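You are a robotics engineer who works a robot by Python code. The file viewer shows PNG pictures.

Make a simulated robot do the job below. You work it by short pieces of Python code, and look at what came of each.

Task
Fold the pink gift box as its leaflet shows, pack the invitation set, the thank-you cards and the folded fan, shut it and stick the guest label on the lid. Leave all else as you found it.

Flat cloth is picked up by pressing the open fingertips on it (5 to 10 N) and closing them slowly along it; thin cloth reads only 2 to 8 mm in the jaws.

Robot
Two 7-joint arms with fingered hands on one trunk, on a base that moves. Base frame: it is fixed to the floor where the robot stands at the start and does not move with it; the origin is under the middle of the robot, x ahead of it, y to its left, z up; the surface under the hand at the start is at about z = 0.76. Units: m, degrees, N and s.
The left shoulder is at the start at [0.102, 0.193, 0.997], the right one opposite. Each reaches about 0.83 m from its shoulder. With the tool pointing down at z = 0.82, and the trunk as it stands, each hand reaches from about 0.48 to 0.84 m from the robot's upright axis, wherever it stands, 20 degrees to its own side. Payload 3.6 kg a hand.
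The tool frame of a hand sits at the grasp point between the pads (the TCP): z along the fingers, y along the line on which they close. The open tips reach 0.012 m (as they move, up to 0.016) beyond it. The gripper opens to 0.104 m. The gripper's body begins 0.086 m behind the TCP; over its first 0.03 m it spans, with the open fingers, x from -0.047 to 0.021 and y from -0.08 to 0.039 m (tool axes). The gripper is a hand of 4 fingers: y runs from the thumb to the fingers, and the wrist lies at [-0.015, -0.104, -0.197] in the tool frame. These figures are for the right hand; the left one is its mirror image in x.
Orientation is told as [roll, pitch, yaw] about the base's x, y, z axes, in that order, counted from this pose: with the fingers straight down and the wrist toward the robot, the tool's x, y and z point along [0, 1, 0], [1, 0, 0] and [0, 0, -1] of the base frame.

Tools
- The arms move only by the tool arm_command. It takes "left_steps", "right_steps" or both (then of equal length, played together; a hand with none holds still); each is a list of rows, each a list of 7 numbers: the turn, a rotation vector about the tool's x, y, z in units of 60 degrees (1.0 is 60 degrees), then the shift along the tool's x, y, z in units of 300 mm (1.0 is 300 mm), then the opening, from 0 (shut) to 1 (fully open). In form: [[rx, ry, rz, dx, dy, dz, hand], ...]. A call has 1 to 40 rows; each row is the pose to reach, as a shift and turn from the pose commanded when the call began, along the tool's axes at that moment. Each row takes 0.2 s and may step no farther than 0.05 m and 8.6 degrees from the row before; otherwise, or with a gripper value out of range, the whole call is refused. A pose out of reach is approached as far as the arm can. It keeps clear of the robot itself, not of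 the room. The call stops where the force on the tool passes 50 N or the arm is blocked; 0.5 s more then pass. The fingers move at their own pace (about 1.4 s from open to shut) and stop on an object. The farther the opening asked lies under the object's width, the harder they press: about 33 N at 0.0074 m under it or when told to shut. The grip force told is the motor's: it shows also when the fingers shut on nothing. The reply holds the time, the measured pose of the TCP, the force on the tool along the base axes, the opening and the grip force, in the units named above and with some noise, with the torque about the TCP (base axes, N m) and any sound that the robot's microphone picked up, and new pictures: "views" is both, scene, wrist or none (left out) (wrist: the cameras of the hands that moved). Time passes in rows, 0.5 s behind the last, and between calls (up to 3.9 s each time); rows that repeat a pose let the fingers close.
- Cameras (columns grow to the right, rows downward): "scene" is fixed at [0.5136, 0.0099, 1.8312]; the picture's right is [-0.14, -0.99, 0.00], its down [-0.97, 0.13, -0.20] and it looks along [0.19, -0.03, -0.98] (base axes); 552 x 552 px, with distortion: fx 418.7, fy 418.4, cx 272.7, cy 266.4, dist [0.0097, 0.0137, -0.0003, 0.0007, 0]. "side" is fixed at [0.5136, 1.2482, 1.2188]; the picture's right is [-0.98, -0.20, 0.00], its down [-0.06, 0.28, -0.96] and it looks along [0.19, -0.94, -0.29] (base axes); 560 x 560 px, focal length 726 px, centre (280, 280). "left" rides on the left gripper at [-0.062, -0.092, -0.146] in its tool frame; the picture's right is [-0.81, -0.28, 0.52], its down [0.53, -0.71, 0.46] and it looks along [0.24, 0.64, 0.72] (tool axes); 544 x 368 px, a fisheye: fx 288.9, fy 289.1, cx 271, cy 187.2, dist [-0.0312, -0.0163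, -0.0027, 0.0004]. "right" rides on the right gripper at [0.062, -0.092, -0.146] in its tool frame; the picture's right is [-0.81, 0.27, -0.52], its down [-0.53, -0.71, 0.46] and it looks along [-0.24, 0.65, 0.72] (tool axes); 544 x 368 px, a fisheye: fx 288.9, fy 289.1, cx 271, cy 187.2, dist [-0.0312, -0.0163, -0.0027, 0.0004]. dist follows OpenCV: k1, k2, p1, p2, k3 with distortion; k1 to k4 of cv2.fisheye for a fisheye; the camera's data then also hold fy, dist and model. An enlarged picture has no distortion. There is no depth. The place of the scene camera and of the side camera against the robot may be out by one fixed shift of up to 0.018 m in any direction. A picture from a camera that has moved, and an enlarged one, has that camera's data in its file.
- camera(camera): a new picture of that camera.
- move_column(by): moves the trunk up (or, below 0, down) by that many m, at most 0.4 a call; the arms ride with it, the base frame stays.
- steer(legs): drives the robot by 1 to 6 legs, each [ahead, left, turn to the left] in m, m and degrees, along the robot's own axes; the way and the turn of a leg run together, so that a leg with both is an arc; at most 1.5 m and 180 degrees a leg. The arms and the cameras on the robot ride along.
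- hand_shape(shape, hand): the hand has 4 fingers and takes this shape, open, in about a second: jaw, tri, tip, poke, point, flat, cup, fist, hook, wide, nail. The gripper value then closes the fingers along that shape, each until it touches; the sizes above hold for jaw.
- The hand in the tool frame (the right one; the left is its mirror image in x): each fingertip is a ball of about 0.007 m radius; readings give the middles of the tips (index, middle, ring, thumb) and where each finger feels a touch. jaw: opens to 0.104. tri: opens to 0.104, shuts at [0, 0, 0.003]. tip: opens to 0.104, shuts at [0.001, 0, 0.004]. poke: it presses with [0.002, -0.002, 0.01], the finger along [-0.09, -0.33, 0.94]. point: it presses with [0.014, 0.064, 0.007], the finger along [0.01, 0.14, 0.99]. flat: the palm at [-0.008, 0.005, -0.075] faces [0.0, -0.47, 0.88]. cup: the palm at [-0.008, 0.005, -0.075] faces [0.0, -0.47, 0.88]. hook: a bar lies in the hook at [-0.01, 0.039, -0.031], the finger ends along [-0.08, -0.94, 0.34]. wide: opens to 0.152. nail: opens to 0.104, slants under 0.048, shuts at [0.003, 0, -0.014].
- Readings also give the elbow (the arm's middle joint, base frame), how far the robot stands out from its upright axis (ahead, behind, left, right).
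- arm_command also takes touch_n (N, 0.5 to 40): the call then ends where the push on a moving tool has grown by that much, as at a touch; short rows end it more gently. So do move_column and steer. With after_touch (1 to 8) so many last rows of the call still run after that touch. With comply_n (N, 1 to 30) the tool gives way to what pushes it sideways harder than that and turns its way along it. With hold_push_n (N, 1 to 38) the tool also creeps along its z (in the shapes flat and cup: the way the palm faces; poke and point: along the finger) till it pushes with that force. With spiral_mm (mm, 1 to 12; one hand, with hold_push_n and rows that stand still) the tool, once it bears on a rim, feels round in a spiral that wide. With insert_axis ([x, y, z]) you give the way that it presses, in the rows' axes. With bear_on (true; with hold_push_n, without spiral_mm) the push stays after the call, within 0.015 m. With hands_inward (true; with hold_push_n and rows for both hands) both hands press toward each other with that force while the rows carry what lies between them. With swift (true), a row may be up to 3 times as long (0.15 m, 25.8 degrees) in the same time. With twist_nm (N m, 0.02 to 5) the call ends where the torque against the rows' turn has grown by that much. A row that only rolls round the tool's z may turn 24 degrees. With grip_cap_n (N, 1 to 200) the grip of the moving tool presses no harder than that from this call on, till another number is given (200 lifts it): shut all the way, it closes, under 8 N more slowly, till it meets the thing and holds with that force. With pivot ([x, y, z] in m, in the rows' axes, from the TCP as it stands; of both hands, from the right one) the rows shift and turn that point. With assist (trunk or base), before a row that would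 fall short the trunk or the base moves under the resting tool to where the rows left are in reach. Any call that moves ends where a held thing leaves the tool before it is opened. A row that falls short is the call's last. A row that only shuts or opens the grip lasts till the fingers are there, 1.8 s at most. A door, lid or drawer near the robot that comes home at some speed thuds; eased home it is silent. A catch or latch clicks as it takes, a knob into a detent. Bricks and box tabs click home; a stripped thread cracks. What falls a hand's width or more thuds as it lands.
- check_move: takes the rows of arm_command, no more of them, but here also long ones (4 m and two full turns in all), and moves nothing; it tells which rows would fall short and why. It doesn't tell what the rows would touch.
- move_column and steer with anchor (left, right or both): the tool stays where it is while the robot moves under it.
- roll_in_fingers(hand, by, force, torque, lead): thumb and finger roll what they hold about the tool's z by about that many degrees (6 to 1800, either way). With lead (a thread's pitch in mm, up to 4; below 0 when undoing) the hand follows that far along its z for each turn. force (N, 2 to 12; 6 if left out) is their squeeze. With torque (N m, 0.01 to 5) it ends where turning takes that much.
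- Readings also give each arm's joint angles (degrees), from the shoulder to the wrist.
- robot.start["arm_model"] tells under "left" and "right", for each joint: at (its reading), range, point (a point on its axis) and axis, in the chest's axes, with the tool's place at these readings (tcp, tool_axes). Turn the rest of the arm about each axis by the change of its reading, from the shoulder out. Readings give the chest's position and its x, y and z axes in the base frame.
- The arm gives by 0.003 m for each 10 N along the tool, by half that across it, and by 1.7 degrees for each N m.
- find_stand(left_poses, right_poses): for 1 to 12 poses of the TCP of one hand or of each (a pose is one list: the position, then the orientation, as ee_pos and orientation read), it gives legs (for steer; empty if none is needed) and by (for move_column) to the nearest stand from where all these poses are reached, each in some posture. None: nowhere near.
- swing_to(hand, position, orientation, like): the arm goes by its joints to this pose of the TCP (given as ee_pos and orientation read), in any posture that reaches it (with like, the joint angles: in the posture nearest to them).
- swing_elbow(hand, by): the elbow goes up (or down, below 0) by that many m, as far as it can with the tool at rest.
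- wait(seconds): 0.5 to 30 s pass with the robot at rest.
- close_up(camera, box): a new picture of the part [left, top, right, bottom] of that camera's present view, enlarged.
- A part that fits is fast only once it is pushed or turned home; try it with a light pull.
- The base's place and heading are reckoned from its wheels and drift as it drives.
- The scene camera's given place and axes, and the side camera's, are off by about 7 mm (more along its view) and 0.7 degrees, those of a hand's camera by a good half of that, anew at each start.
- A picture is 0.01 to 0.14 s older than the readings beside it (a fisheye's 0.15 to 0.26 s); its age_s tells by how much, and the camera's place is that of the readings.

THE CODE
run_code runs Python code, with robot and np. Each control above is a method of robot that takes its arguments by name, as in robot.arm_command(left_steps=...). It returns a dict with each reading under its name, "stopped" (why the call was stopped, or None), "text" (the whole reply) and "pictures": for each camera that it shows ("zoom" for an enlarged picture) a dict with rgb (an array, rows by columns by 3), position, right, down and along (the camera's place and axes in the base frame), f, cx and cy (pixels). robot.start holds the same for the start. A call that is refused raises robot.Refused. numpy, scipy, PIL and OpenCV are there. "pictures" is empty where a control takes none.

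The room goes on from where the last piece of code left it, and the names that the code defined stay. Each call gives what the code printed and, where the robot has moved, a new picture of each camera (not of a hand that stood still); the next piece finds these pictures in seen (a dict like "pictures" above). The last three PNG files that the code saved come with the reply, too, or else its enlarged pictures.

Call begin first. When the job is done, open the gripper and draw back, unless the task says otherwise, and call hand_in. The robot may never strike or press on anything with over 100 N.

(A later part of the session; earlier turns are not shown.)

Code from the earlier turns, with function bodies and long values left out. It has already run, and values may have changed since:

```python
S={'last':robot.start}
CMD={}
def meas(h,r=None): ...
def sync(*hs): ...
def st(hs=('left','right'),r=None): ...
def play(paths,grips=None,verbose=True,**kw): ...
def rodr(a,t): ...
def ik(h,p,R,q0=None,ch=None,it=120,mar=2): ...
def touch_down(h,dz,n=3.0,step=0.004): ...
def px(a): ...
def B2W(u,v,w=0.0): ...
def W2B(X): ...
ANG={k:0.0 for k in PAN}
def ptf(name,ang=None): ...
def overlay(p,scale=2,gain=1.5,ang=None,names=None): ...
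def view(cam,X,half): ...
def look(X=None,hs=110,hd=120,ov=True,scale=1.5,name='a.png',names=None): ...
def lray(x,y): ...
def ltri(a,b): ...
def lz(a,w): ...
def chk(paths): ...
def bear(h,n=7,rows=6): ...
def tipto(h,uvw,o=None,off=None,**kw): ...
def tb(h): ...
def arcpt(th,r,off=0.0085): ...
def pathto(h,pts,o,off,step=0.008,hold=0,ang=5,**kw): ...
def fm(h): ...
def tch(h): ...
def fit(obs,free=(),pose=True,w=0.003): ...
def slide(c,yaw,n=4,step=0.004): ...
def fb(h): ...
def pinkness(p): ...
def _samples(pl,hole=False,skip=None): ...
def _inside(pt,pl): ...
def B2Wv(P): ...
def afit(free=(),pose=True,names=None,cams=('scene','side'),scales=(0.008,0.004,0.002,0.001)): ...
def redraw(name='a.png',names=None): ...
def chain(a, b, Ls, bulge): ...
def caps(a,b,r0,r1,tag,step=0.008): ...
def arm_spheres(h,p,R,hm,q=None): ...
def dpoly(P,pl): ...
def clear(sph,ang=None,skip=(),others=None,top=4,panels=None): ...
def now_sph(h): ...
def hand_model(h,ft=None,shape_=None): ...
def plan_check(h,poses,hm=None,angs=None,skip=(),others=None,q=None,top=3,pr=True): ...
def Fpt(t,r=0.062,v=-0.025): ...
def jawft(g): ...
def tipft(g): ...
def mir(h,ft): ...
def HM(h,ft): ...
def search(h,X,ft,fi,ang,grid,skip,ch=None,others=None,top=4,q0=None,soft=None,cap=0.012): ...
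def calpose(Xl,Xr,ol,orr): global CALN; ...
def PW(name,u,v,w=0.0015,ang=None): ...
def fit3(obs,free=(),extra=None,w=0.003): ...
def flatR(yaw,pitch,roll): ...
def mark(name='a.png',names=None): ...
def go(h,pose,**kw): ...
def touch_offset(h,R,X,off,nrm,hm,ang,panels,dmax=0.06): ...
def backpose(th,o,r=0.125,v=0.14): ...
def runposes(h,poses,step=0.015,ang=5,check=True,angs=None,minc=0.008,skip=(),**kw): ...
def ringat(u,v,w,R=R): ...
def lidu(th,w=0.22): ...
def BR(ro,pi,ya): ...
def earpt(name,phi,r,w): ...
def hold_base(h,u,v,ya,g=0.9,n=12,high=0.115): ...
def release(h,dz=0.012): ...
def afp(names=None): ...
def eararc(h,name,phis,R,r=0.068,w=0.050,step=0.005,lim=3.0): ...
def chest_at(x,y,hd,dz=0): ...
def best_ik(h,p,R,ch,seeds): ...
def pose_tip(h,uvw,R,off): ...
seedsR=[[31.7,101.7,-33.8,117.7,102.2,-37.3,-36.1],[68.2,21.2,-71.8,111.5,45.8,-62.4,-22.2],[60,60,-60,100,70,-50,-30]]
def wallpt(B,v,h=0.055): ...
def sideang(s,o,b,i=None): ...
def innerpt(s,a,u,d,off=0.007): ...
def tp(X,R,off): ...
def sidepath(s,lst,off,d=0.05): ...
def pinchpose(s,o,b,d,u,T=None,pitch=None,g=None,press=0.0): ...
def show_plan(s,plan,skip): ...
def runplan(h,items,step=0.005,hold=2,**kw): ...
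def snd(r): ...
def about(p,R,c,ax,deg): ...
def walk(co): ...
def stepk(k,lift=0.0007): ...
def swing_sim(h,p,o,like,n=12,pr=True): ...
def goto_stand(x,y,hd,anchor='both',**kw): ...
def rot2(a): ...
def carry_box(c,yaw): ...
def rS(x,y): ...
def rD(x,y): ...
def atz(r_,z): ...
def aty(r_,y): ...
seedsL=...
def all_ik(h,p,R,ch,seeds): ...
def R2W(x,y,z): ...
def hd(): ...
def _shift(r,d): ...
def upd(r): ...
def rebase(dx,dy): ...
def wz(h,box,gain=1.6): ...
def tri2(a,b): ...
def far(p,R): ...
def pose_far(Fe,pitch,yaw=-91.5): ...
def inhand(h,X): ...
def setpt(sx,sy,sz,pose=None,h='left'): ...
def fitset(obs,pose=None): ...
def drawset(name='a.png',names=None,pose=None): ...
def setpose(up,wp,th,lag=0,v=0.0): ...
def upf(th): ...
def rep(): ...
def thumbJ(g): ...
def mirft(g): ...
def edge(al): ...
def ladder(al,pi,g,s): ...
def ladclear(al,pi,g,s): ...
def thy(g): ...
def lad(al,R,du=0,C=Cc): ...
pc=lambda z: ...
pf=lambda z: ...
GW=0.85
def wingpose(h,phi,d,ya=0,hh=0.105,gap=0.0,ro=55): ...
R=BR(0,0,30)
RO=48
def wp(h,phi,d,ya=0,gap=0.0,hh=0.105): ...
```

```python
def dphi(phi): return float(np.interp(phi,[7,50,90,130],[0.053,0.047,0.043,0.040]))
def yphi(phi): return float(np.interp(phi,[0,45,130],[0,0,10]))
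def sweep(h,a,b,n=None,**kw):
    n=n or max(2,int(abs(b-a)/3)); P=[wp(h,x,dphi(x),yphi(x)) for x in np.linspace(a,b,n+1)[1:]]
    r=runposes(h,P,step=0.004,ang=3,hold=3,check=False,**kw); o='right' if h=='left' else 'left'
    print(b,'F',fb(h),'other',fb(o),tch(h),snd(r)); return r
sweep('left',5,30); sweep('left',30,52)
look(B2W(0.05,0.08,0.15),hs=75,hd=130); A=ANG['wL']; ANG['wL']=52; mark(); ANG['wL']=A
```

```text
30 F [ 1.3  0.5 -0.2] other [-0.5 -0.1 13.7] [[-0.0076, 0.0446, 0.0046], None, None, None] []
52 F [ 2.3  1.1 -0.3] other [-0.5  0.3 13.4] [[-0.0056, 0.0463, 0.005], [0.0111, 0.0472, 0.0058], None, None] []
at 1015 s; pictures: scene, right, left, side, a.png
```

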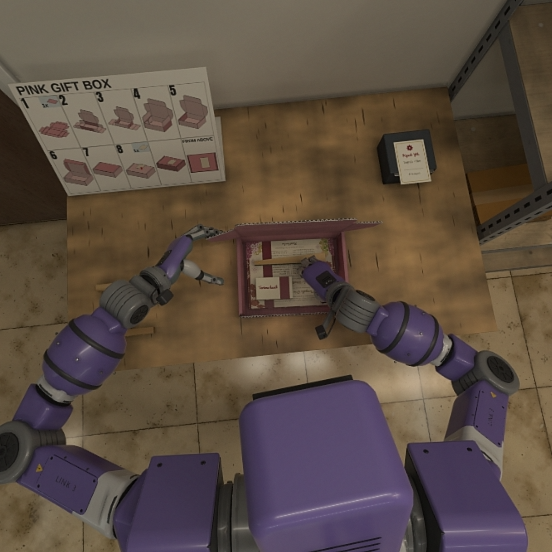

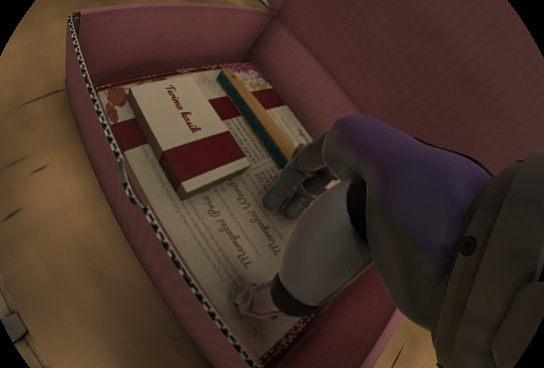

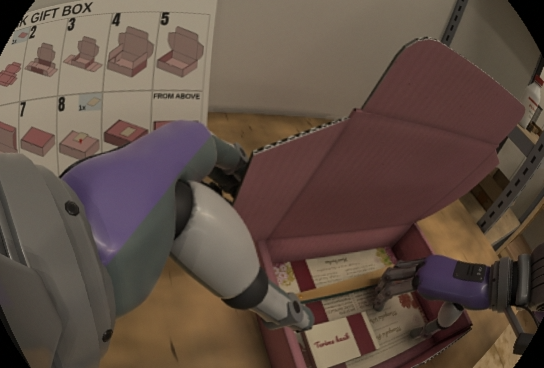

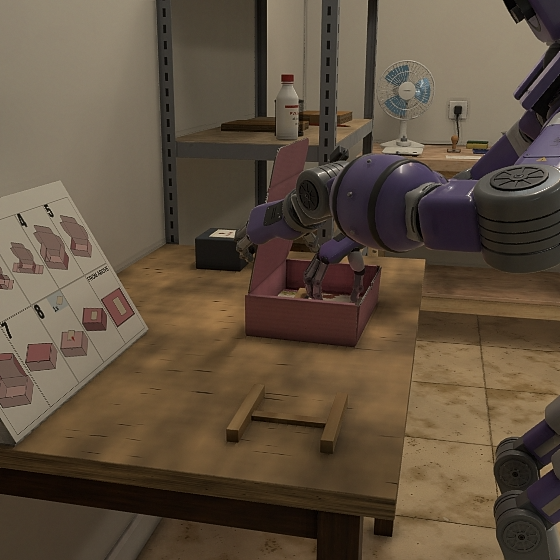

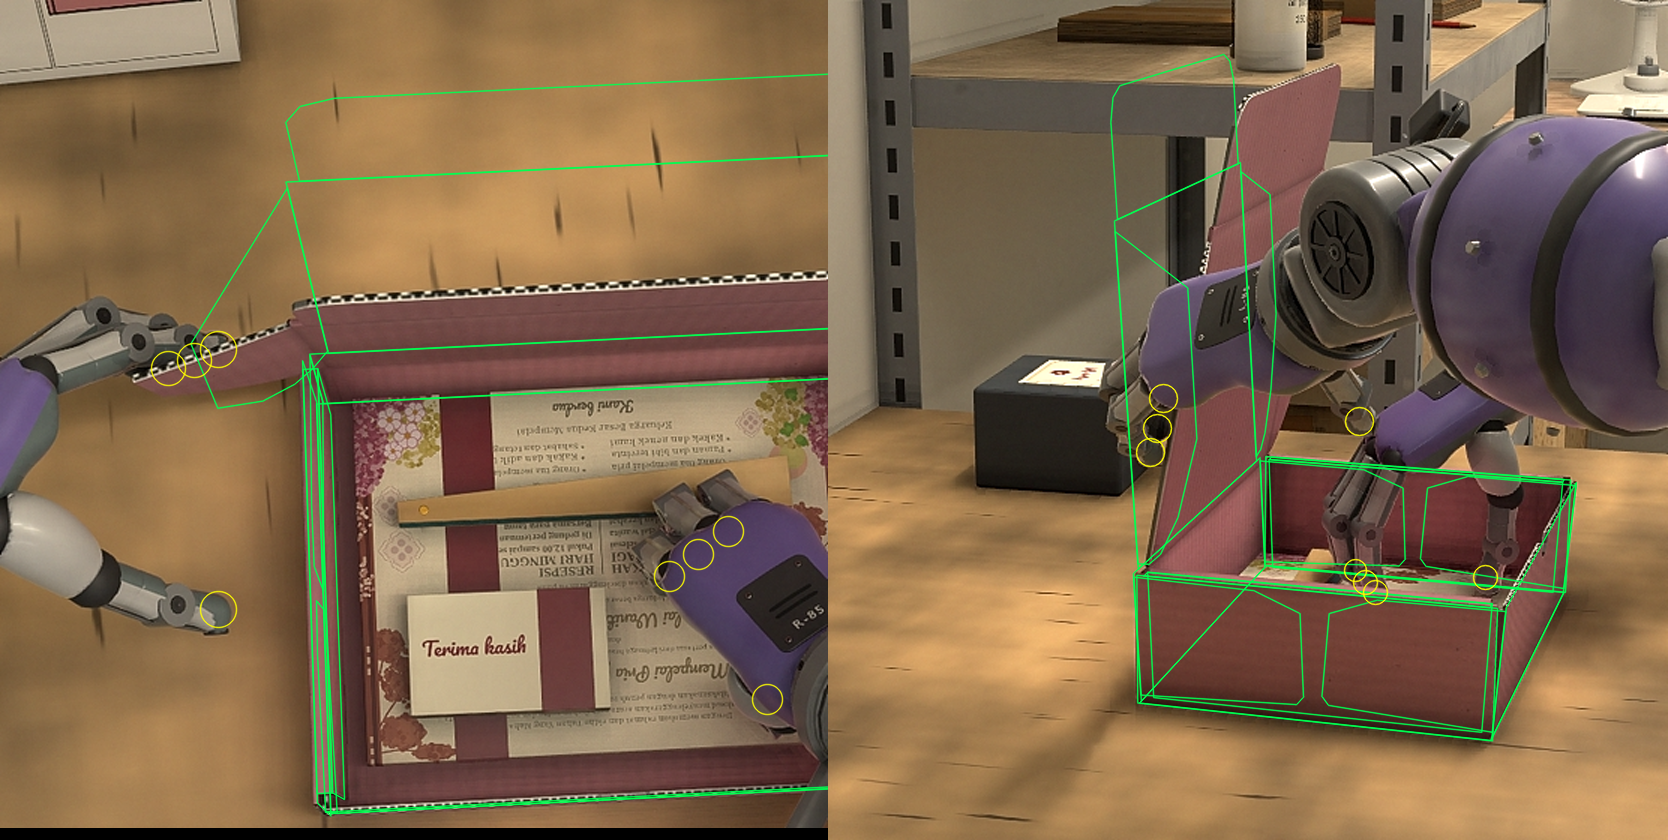

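```python
sweep('left',52,5)
r=runposes('left',[wp('left',7.6,0.053,0,0.008)],step=0.004,hold=2,check=False)
look(B2W(0.05,0.08,0.15),hs=75,hd=130); mark()
def pinchpose(h,phi,ya,d=0.051,hh=0.11,ro=48,A=None):
    sg=1 if h=='left' else -1; nm='wL' if h=='left' else 'wR'
    A=dict(A or ANG); A[nm]=phi
    X=PW(nm,0.17+hh,sg*(0.12+d),0.0015,A)
    R=rodr(np.array([0,0,1.]),np.radians(sg*ya))@BR(-sg*ro,0,0)
    return tp(X,R,np.array([0,0,0.004])),A
oth=now_sph('right'); hm=hand_model('left',mirft(0.02),'jaw')
items=[pinchpose('left',phi,ya) for phi,ya in ((8,8),(20,25),(35,40),(55,50),(75,55),(100,70),(128,90))]
plan_check('left',[i[0] for i in items],hm=hm,angs=[i[1] for i in items],skip=(('index2','wL'),('middle2','wL'),('ring2','wL'),('thumb2','wL')),others=oth)
```

```text
5 F [ 0.1 -0.  -0.6] other [ 0.3  0.1 13.4] None []
0 ik0.0001 [ 73.  60. -47. 103.  74. -39.  57.] [(0.009, 'thumb1', 'wL'), (0.04, 'index2', 'lid'), (0.0818, 'index1', 'tuck')]
1 ik0.0002 [ 67.  60. -45. 117.  39. -47.  97.] [(0.0095, 'middle1', 'wL'), (0.0408, 'index2', 'lid'), (0.083, 'index2', 'tuck')]
2 ik0.0000 [ 64.  54. -43. 126.  20. -67. 116.] [(0.0095, 'middle1', 'wL'), (0.0409, 'index2', 'lid'), (0.083, 'index2', 'tuck')]
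3 ik0.0002 [ 64.  47. -45. 130.  10. -84. 123.] [(0.0076, 'thumb1', 'wL'), (0.0394, 'index2', 'lid'), (0.0812, 'index1', 'tuck')]
4 ik0.0000 [ 65.  41. -48. 131.   4. -94. 126.] [(0.0043, 'thumb1', 'wL'), (0.0373, 'index2', 'lid'), (0.0772, 'index1', 'tuck')]
5 ik0.0000 [  69.   27.  -54.  126.   -9. -113.  132.] [(0.0023, 'thumb1', 'wL'), (0.0361, 'index2', 'lid'), (0.074, 'index1', 'tuck')]
6 ik0.0000 [  54.   -7.  -35.  109.  -52. -111.  112.] [(0.0009, 'thumb1', 'wL'), (0.0211, 'fore', 'other'), (0.0287, 'index2', 'lid')]
at 1019 s; pictures: scene, left, side, a.png
```

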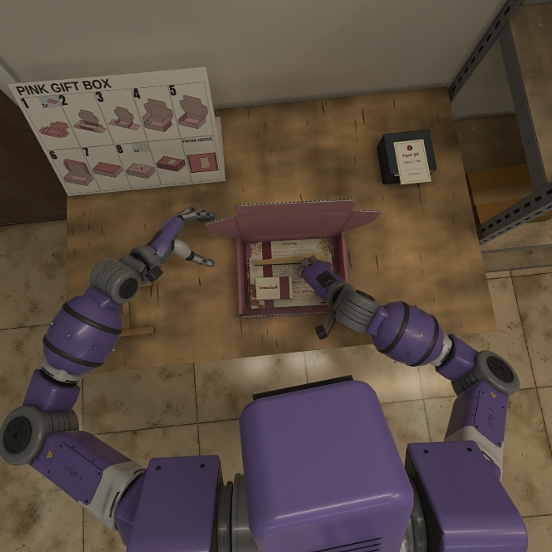

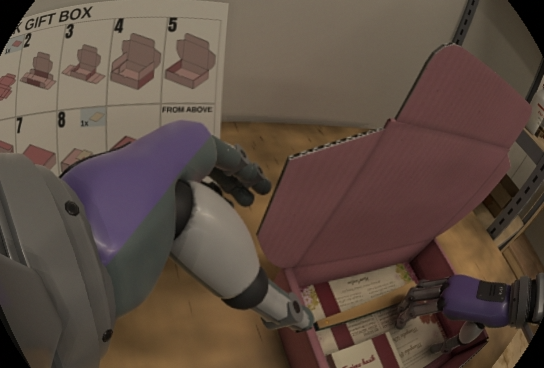

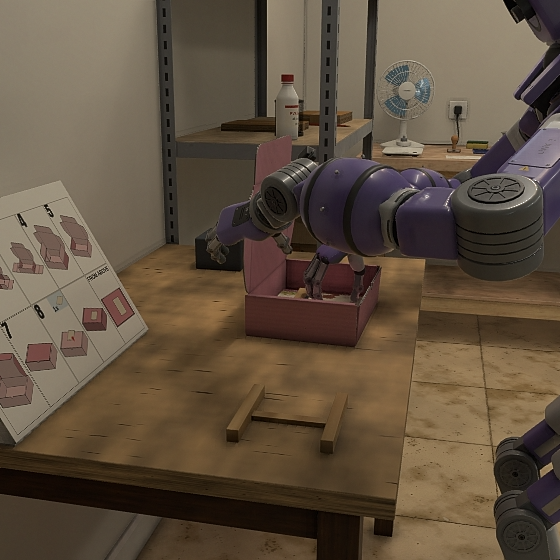

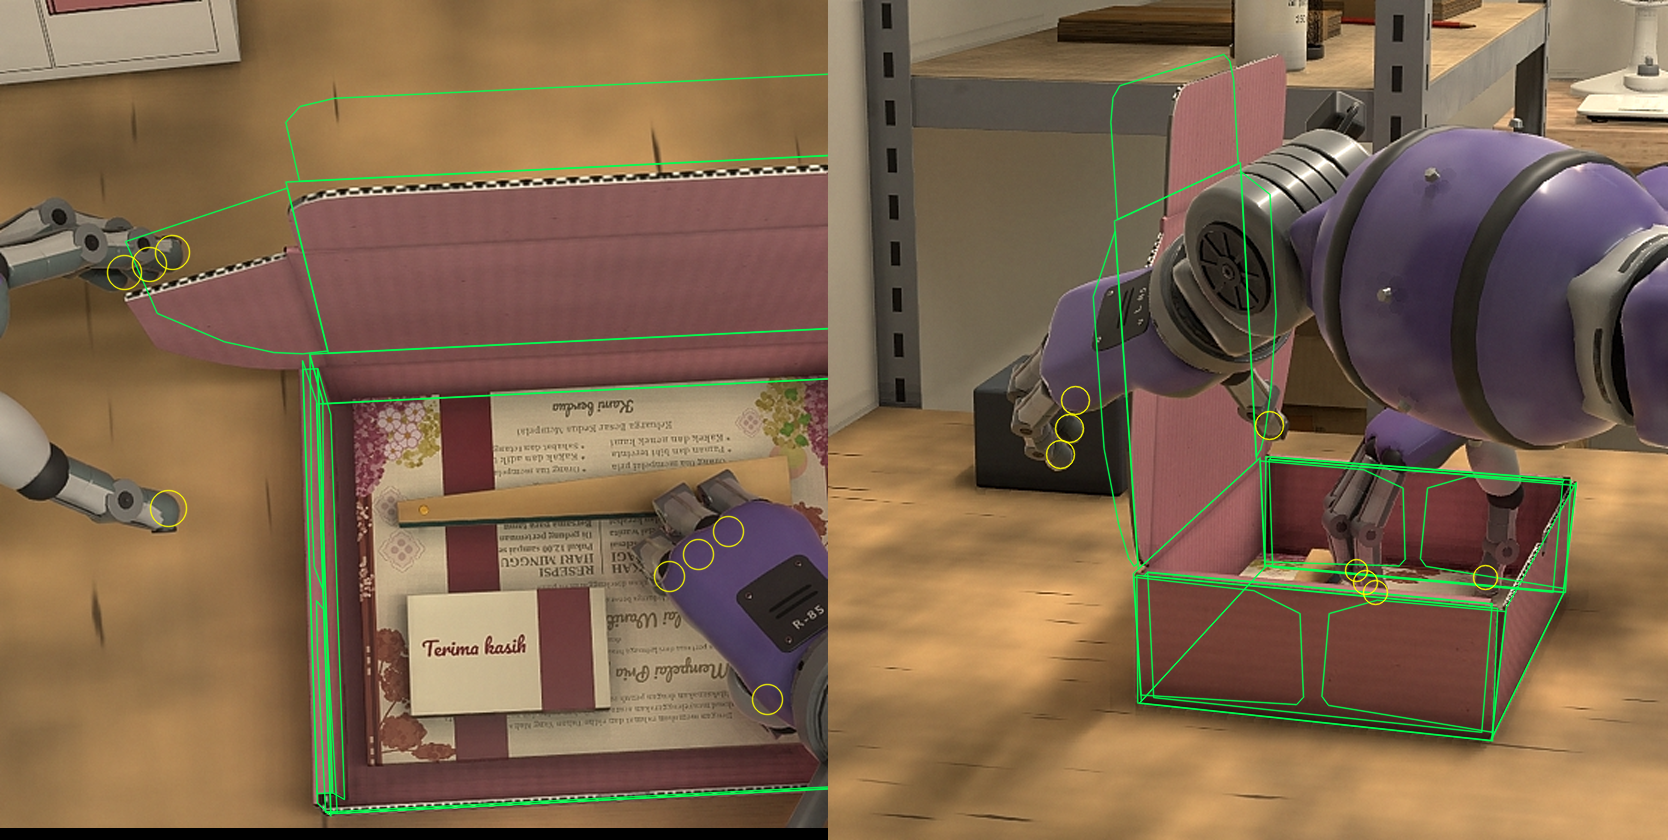

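```python
fit([('wL',0.331,0.184,(125,298)),('lid',0.3595,0.12,(286,249)),('lid',0.3595,0.12,(1164,217)),('tuck',0.427,0.097,(335,190)),('tuck',0.427,0.097,(1184,86)),('tuck',0.427,-0.097,(1281,55))],free=('B','lid','wL','tuck'),pose=False,w=0.0015)
redraw()
P_,A_=pinchpose('left',ANG['wL'],ANG['wL'])
r=runplan('left',[(P_,0.35)],step=0.003); print(tb('left'))
r=play({'left':[P_]*6},{'left':[0.25,0.18,0.12,0.06,0.0,0.0]},grip_cap_n=18); print(tb('left'),fb('left'))
```

```text
BOX {'c': array([ 0.6879, -0.0516]), 'yaw': -4.5167411790956855} {'B': 92.4, 'lid': -0.1, 'wL': 6.2, 'tuck': 1.0} res mm [0.3 0.8 3.  1.9 0.9 1.1]
stopped: None []
[[0.1085 0.1705 0.1884]
 [0.1067 0.182  0.1757]
 [0.1077 0.1947 0.1655]
 [0.0591 0.1701 0.1834]]
left p [0.7851 0.1162 0.9456] o [-48.1, 0.0, 1.7] F [0.8, 0.3, 0.2] M [-0.03, -0.03, 0.03] w 0.0067 gf 18.2 q [70.5, 61.6, -44.9, 105.2, 76.1, -38.4, 54.3]
   >> left_touch: [[-0.0057, 0.0045, 0.0027], [0.0104, 0.0051, 0.0028], -, [-0.0012, 0.0013, 0.0014]]
   >> right_touch: [[0.0093, 0.0384, 0.0114], [-0.0071, 0.0361, 0.0106], -, [0.0041, -0.0392, 0.0115]]
   >> left joints allow a turn about the tool's z of: [10.0, -160.0]
[[0.0933 0.1693 0.1891]
 [0.0933 0.1817 0.1765]
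 [0.0882 0.1942 0.1664]
 [0.0793 0.1726 0.1865]] [0.2 0.1 0.1]
at 1025 s; pictures: scene, left, side, a.png
```

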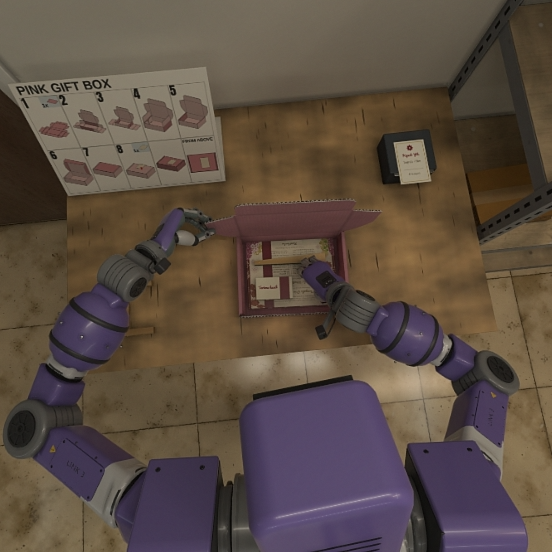

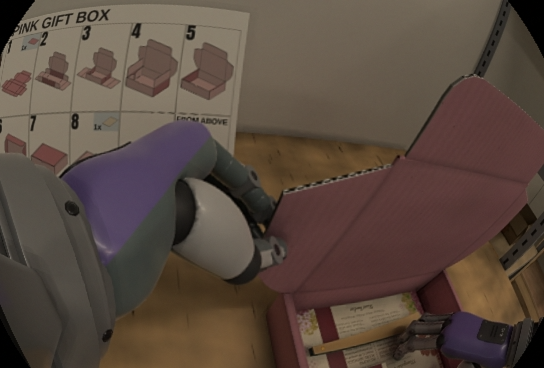

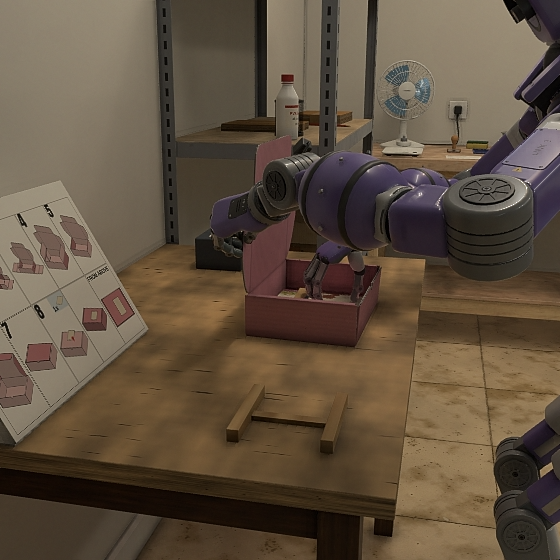

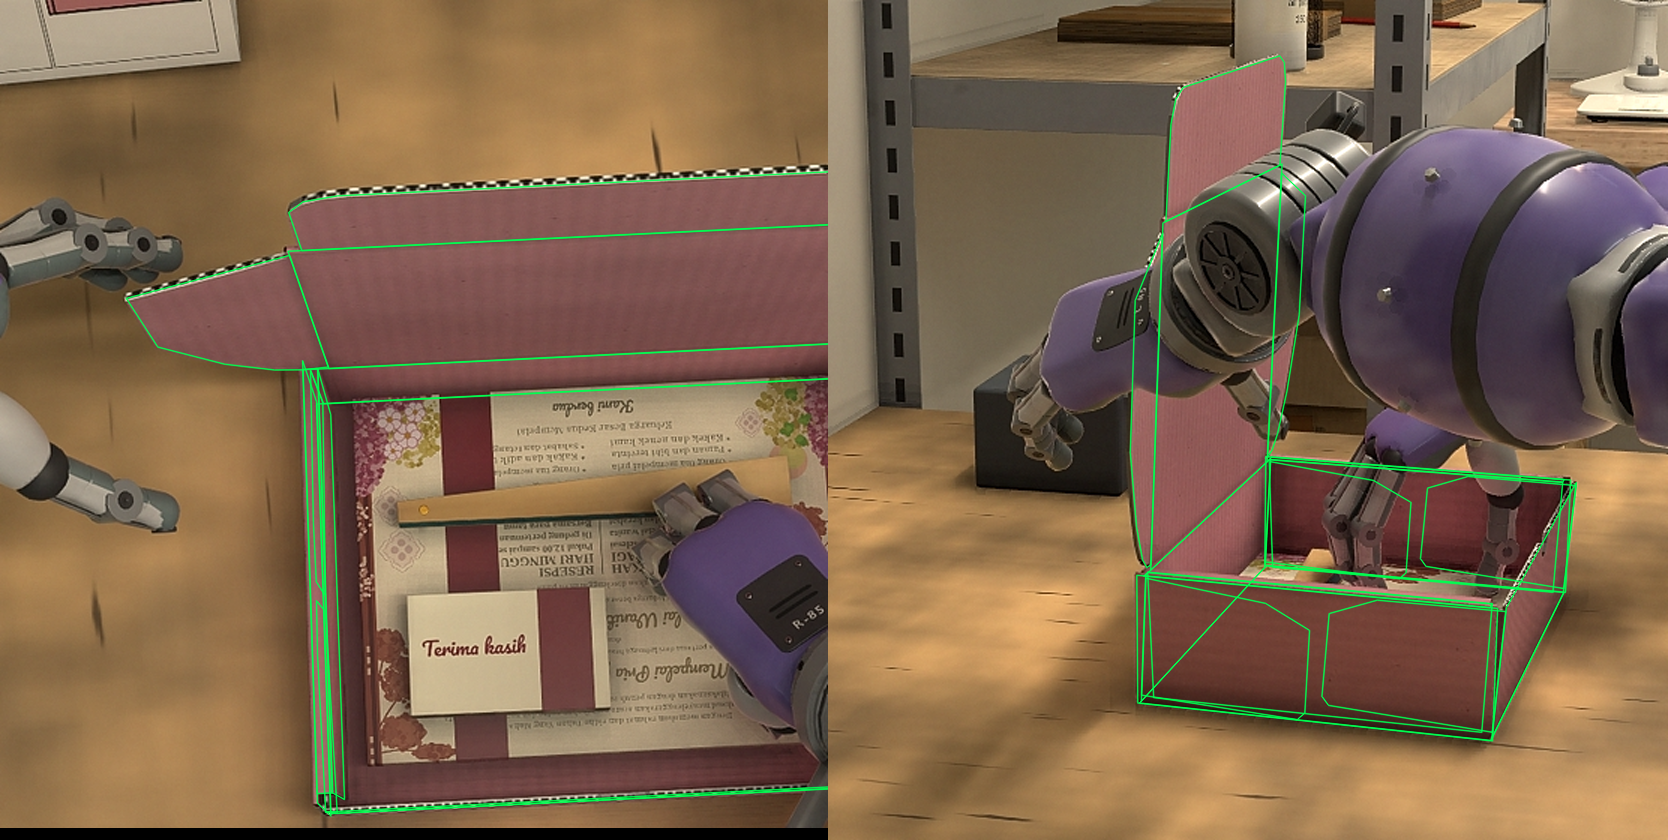

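```python
def pp(h,phi,B0=92.4):
    A=dict(ANG); A['B']=float(np.interp(phi,[6,25],[B0,88])); A['lid']=0
    ya=float(np.interp(phi,[0,6,20,35,55,75,100,128],[0,6,25,38,48,55,70,88]))
    return pinchpose(h,phi,ya,A=A)
def psweep(h,a,b,**kw):
    n=max(2,int(abs(b-a)/2.5)); P=[pp(h,x,**kw)[0] for x in np.linspace(a,b,n+1)[1:]]
    r=runposes(h,P,step=0.004,ang=3,hold=3,check=False); o='right' if h=='left' else 'left'
    print(b,'F',fb(h),'M',r[h+'_moment'],'other',fb(o),'w',r[h+'_grip_width'],r[h+'_gripper_force'],tch(h),snd(r),r[h+'_joint angles']); return r
def showA(A,X=None,hs=75,hd=130):
    old=dict(ANG); look(B2W(0.05,0.08,0.15) if X is None else X,hs=hs,hd=hd); ANG.update(A); mark(); ANG.update(old)
psweep('left',6.2,25); psweep('left',25,45); showA(pp('left',45)[1])
```

```text
25 F [ 0.2  2.6 -0. ] M [-0.01, -0.03, -0.07] other [ 0.7 -0.1 13.1] w 0.0058 17.7 [[-0.0042, 0.0039, 0.0021], [0.0118, 0.0076, 0.003], None, [-0.0014, 0.0007, 0.0021]] [] [63.3, 58.2, -40.0, 120.8, 32.7, -54.3, 101.9]
45 F [ 0.5  4.  -1.6] M [-0.03, 0.01, 0.01] other [ 1.7 -0.7 13.9] w 0.0071 18.2 [[-0.0045, 0.0038, 0.003], [0.0104, 0.0064, 0.0021], None, [-0.0011, 0.0017, 0.001]] [] [61.4, 51.1, -41.0, 128.6, 16.0, -74.1, 116.7]
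at 1030 s; pictures: scene, left, side, a.png
```

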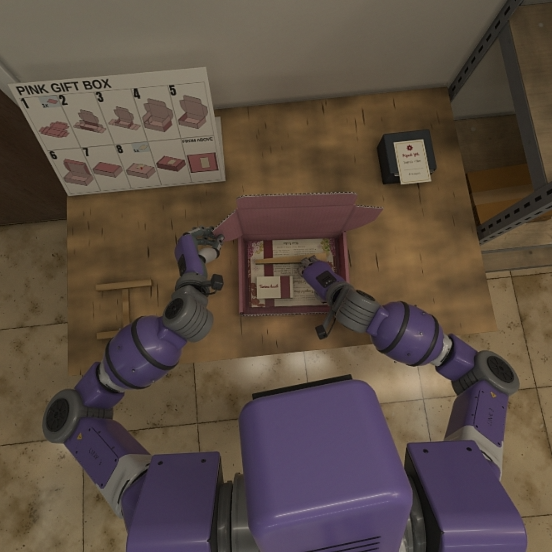

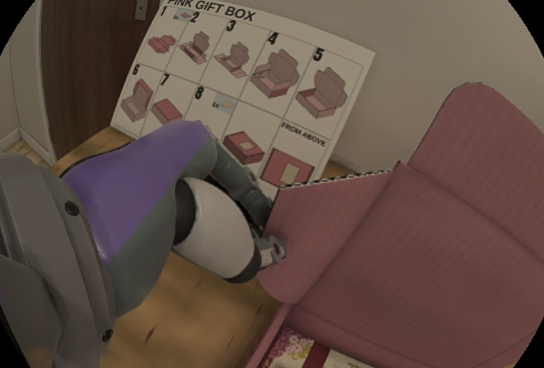

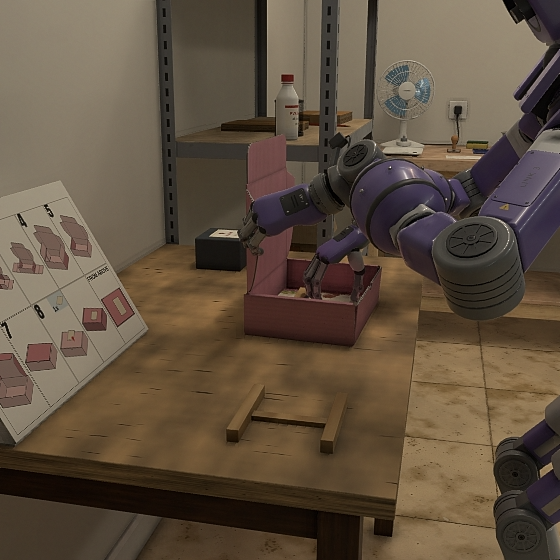

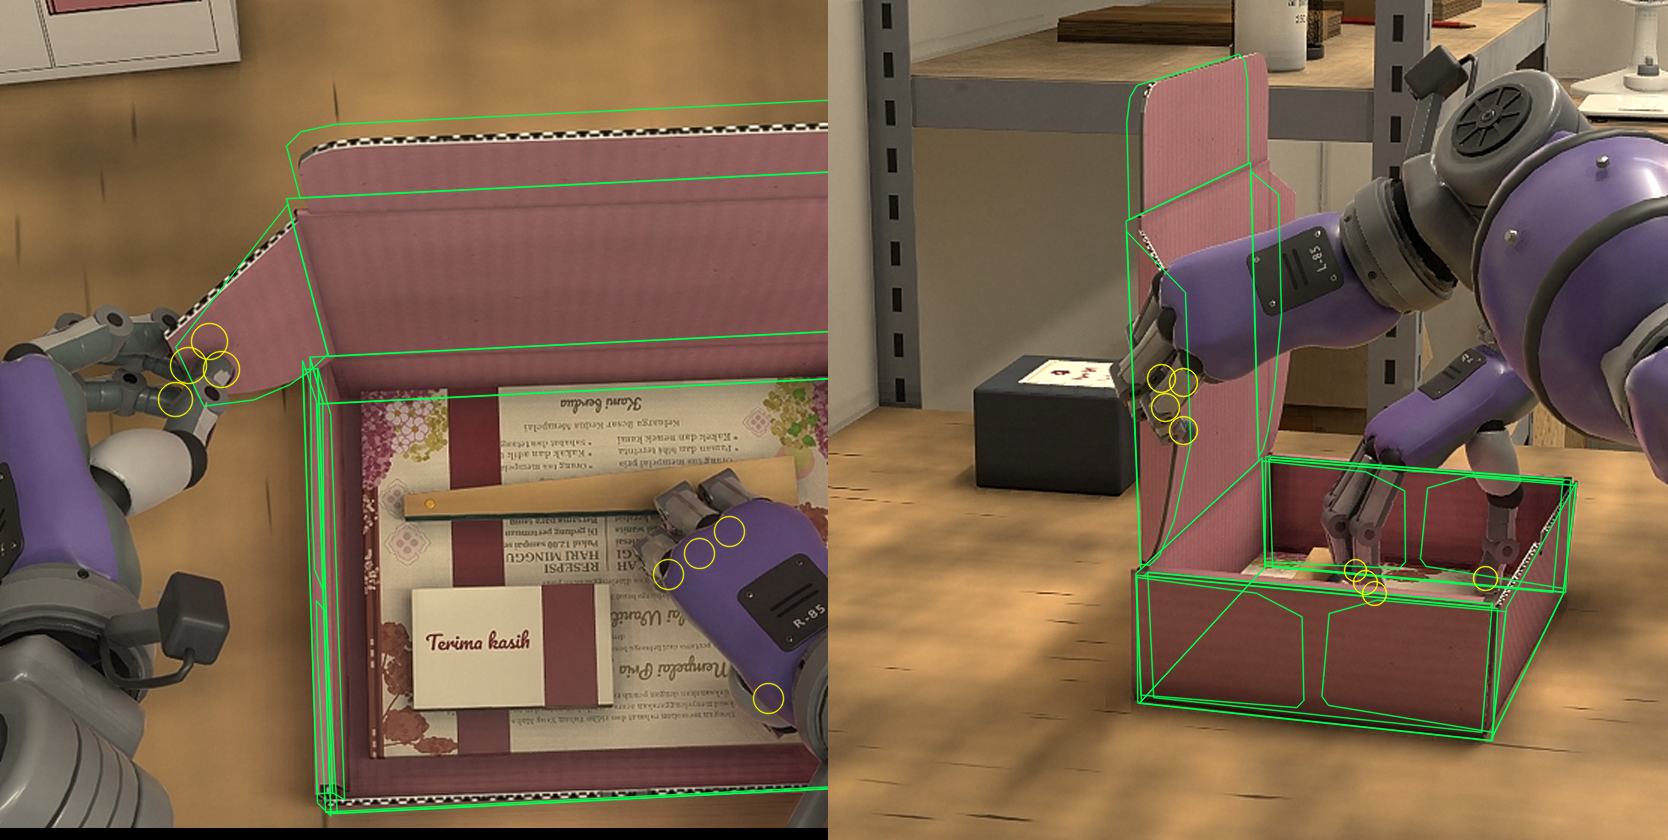

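```python
sync('right'); r=play({'right':[CMD['right']]*6},hold_push_n=24,bear_on=True,verbose=False); print(fb('right'),tb('right'),tch('right'))
look(B2W(0.0,0.0,0.12),hs=110,hd=130); mark(names=[])
```

```text
[ 0.5 -1.4 22.3] [[ 0.0036 -0.0304  0.0242]
 [ 0.0123 -0.0436  0.0244]
 [ 0.0217 -0.0576  0.0273]
 [-0.0566 -0.0721  0.0248]] [[0.0085, 0.039, 0.0106], [-0.0082, 0.0365, 0.0107], None, [0.0041, -0.0391, 0.0113]]
at 1032 s; pictures: scene, side, a.png
```

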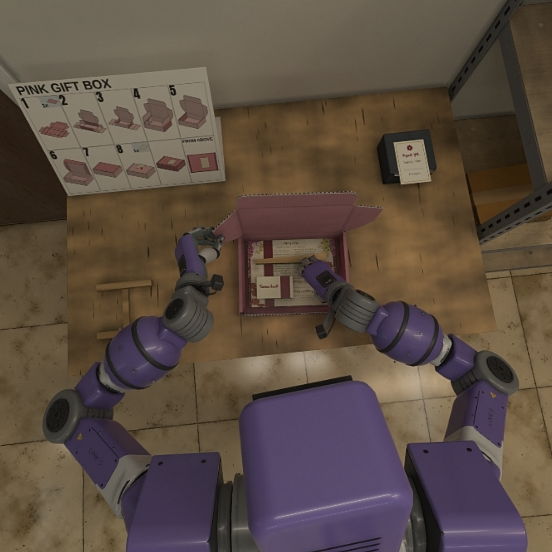

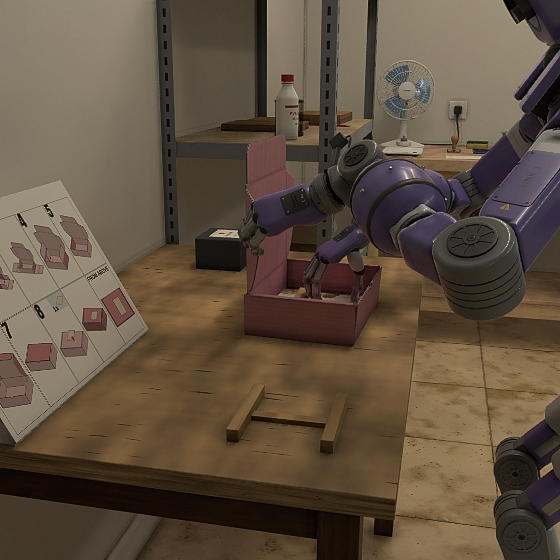

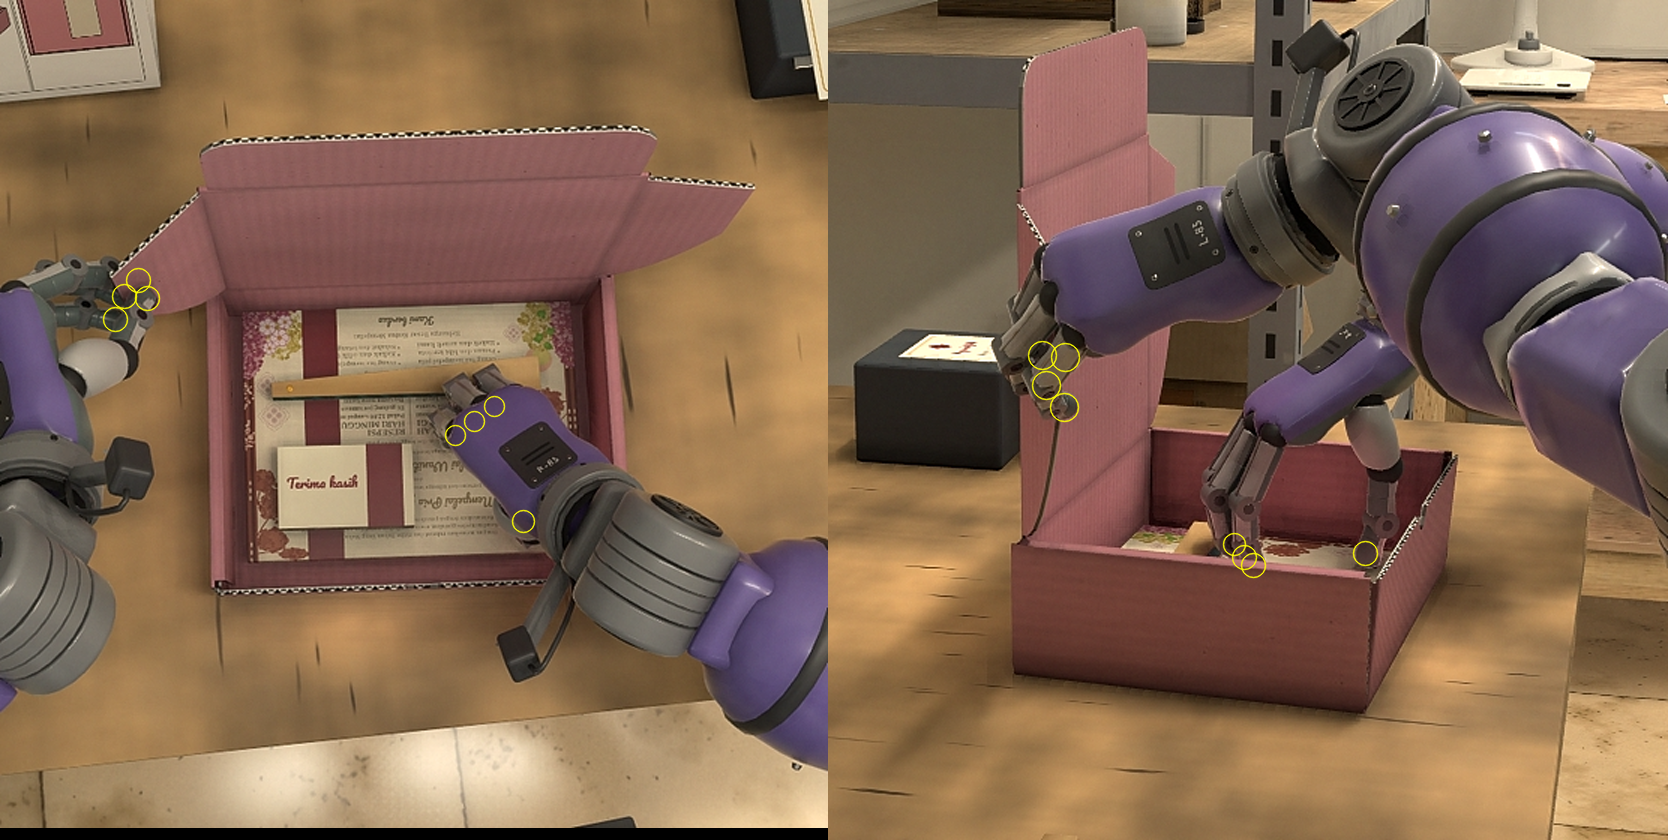

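```python
ANG['wL']=35
fit([('wL',0.331,0.184,(112,274)),('wR',0.331,-0.184,(754,186)),('lid',0.3595,0.12,(199,189)),('lid',0.3595,-0.12,(648,174)),('F',-0.17,0.1283,(218,593)),('base',0.097,0.133,(1015,672)),('base',-0.097,0.133,(1367,711)),('lid',0.3595,0.12,(1020,190)),('lid',0.3595,-0.12,(1148,135)),('B',0.17,0.12,(225,290)),('B',0.17,-0.1283,(607,276))],free=('B','lid','wL'),w=0.0015)
redraw()
X=meas('left')[0]+meas('left')[1]@np.array([0,0,0.004]); R_,t_=ptf('wL'); print('pinch on wing',(R_.T@(W2B(X)-t_)).round(4))
```

```text
BOX {'c': array([ 0.6888, -0.0543]), 'yaw': -5.3513442733590395} {'B': 91.2, 'lid': -1.9, 'wL': 35.5} res mm [1.3 1.2 0.4 0.3 1.2 1.5 1.9 2.1 1.3 1.  0.1]
pinch on wing [0.2797 0.1715 0.0052]
at 1032 s; pictures: a.png
```

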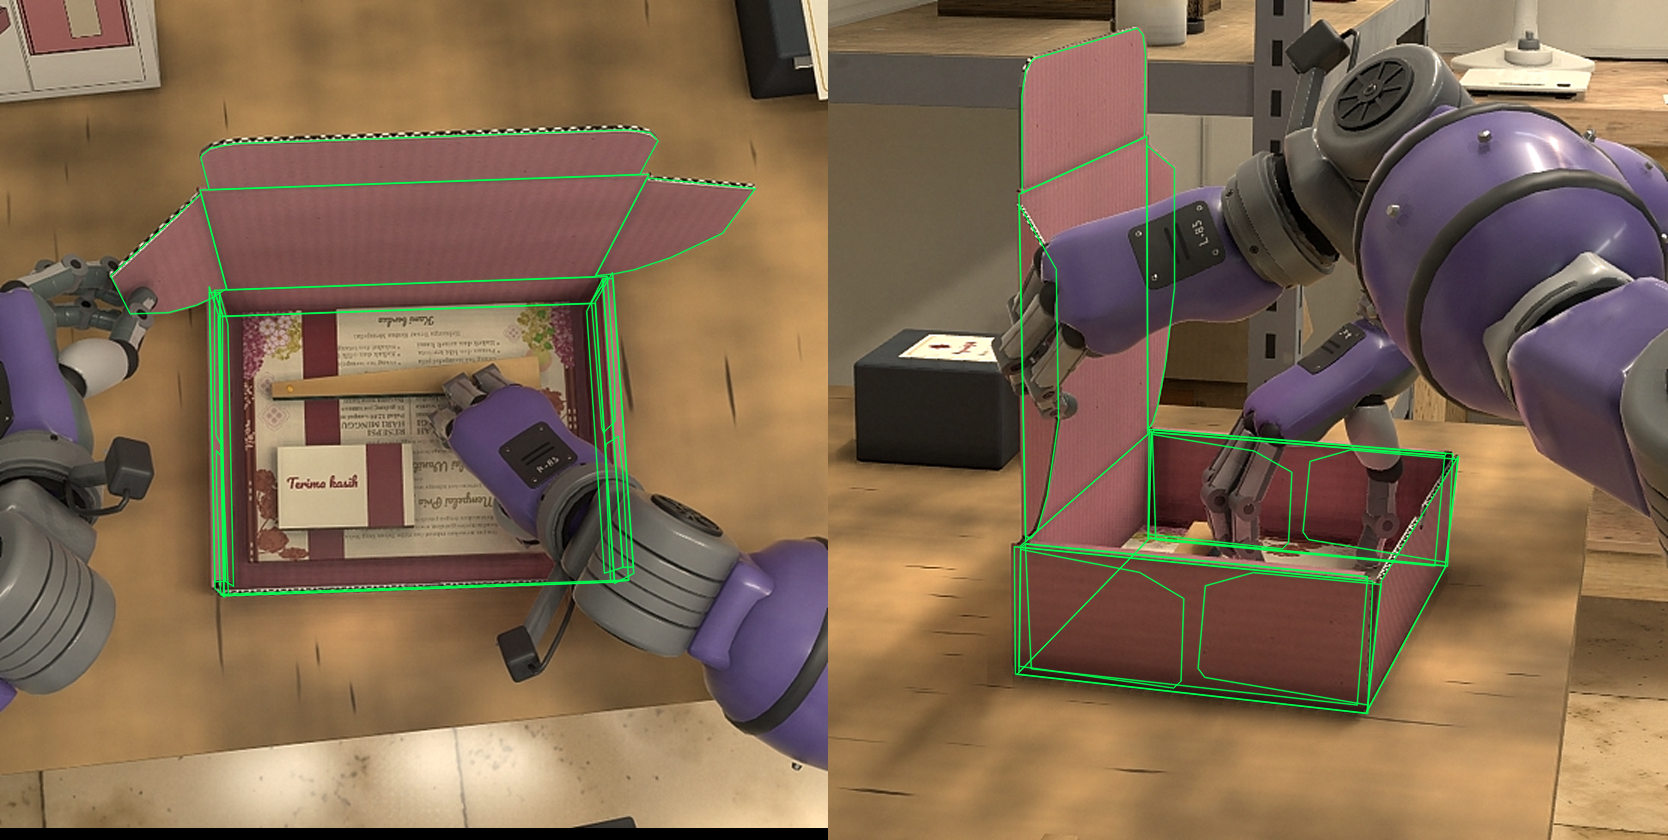

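```python
def pinchpose(h,phi,ya,d=0.0515,hh=0.11,ro=48,A=None,w=0.005):
    sg=1 if h=='left' else -1; nm='wL' if h=='left' else 'wR'
    A=dict(A or ANG); A[nm]=phi
    X=PW(nm,0.17+hh,sg*(0.12+d),w,A)
    R=rodr(np.array([0,0,1.]),np.radians(sg*ya))@BR(-sg*ro,0,0)
    return tp(X,R,np.array([0,0,0.004])),A
def pp(h,phi,**kw):
    A=dict(ANG); ya=float(np.interp(phi,[0,6,20,35,55,75,100,128],[0,6,28,44,54,62,72,85]))
    return pinchpose(h,phi,ya,A=A,**kw)
sync('left'); psweep('left',35.5,60); psweep('left',60,85); showA(pp('left',85)[1],B2W(0,0,0.12),110,130)
```

```text
60 F [ 0.4  3.7 -1. ] M [0.0, 0.01, 0.08] other [-0.  -1.9 23. ] w 0.005 17.9 [[-0.0067, 0.0042, 0.0039], [0.0105, 0.0022, 0.0034], None, [-0.0014, 0.0015, 0.0014]] [] [61.8, 41.1, -44.6, 131.9, 3.3, -93.1, 124.1]
85 F [ 0.5  4.2 -2.4] M [-0.04, 0.03, 0.15] other [-0.3 -2.4 23.6] w 0.0045 18.1 [[-0.0087, 0.0049, 0.0051], [0.0099, 0.0022, 0.003], None, [-0.0007, 0.0003, 0.0013]] [] [65.1, 30.7, -50.3, 129.8, -6.8, -108.3, 128.2]
at 1037 s; pictures: scene, left, side, a.png
```

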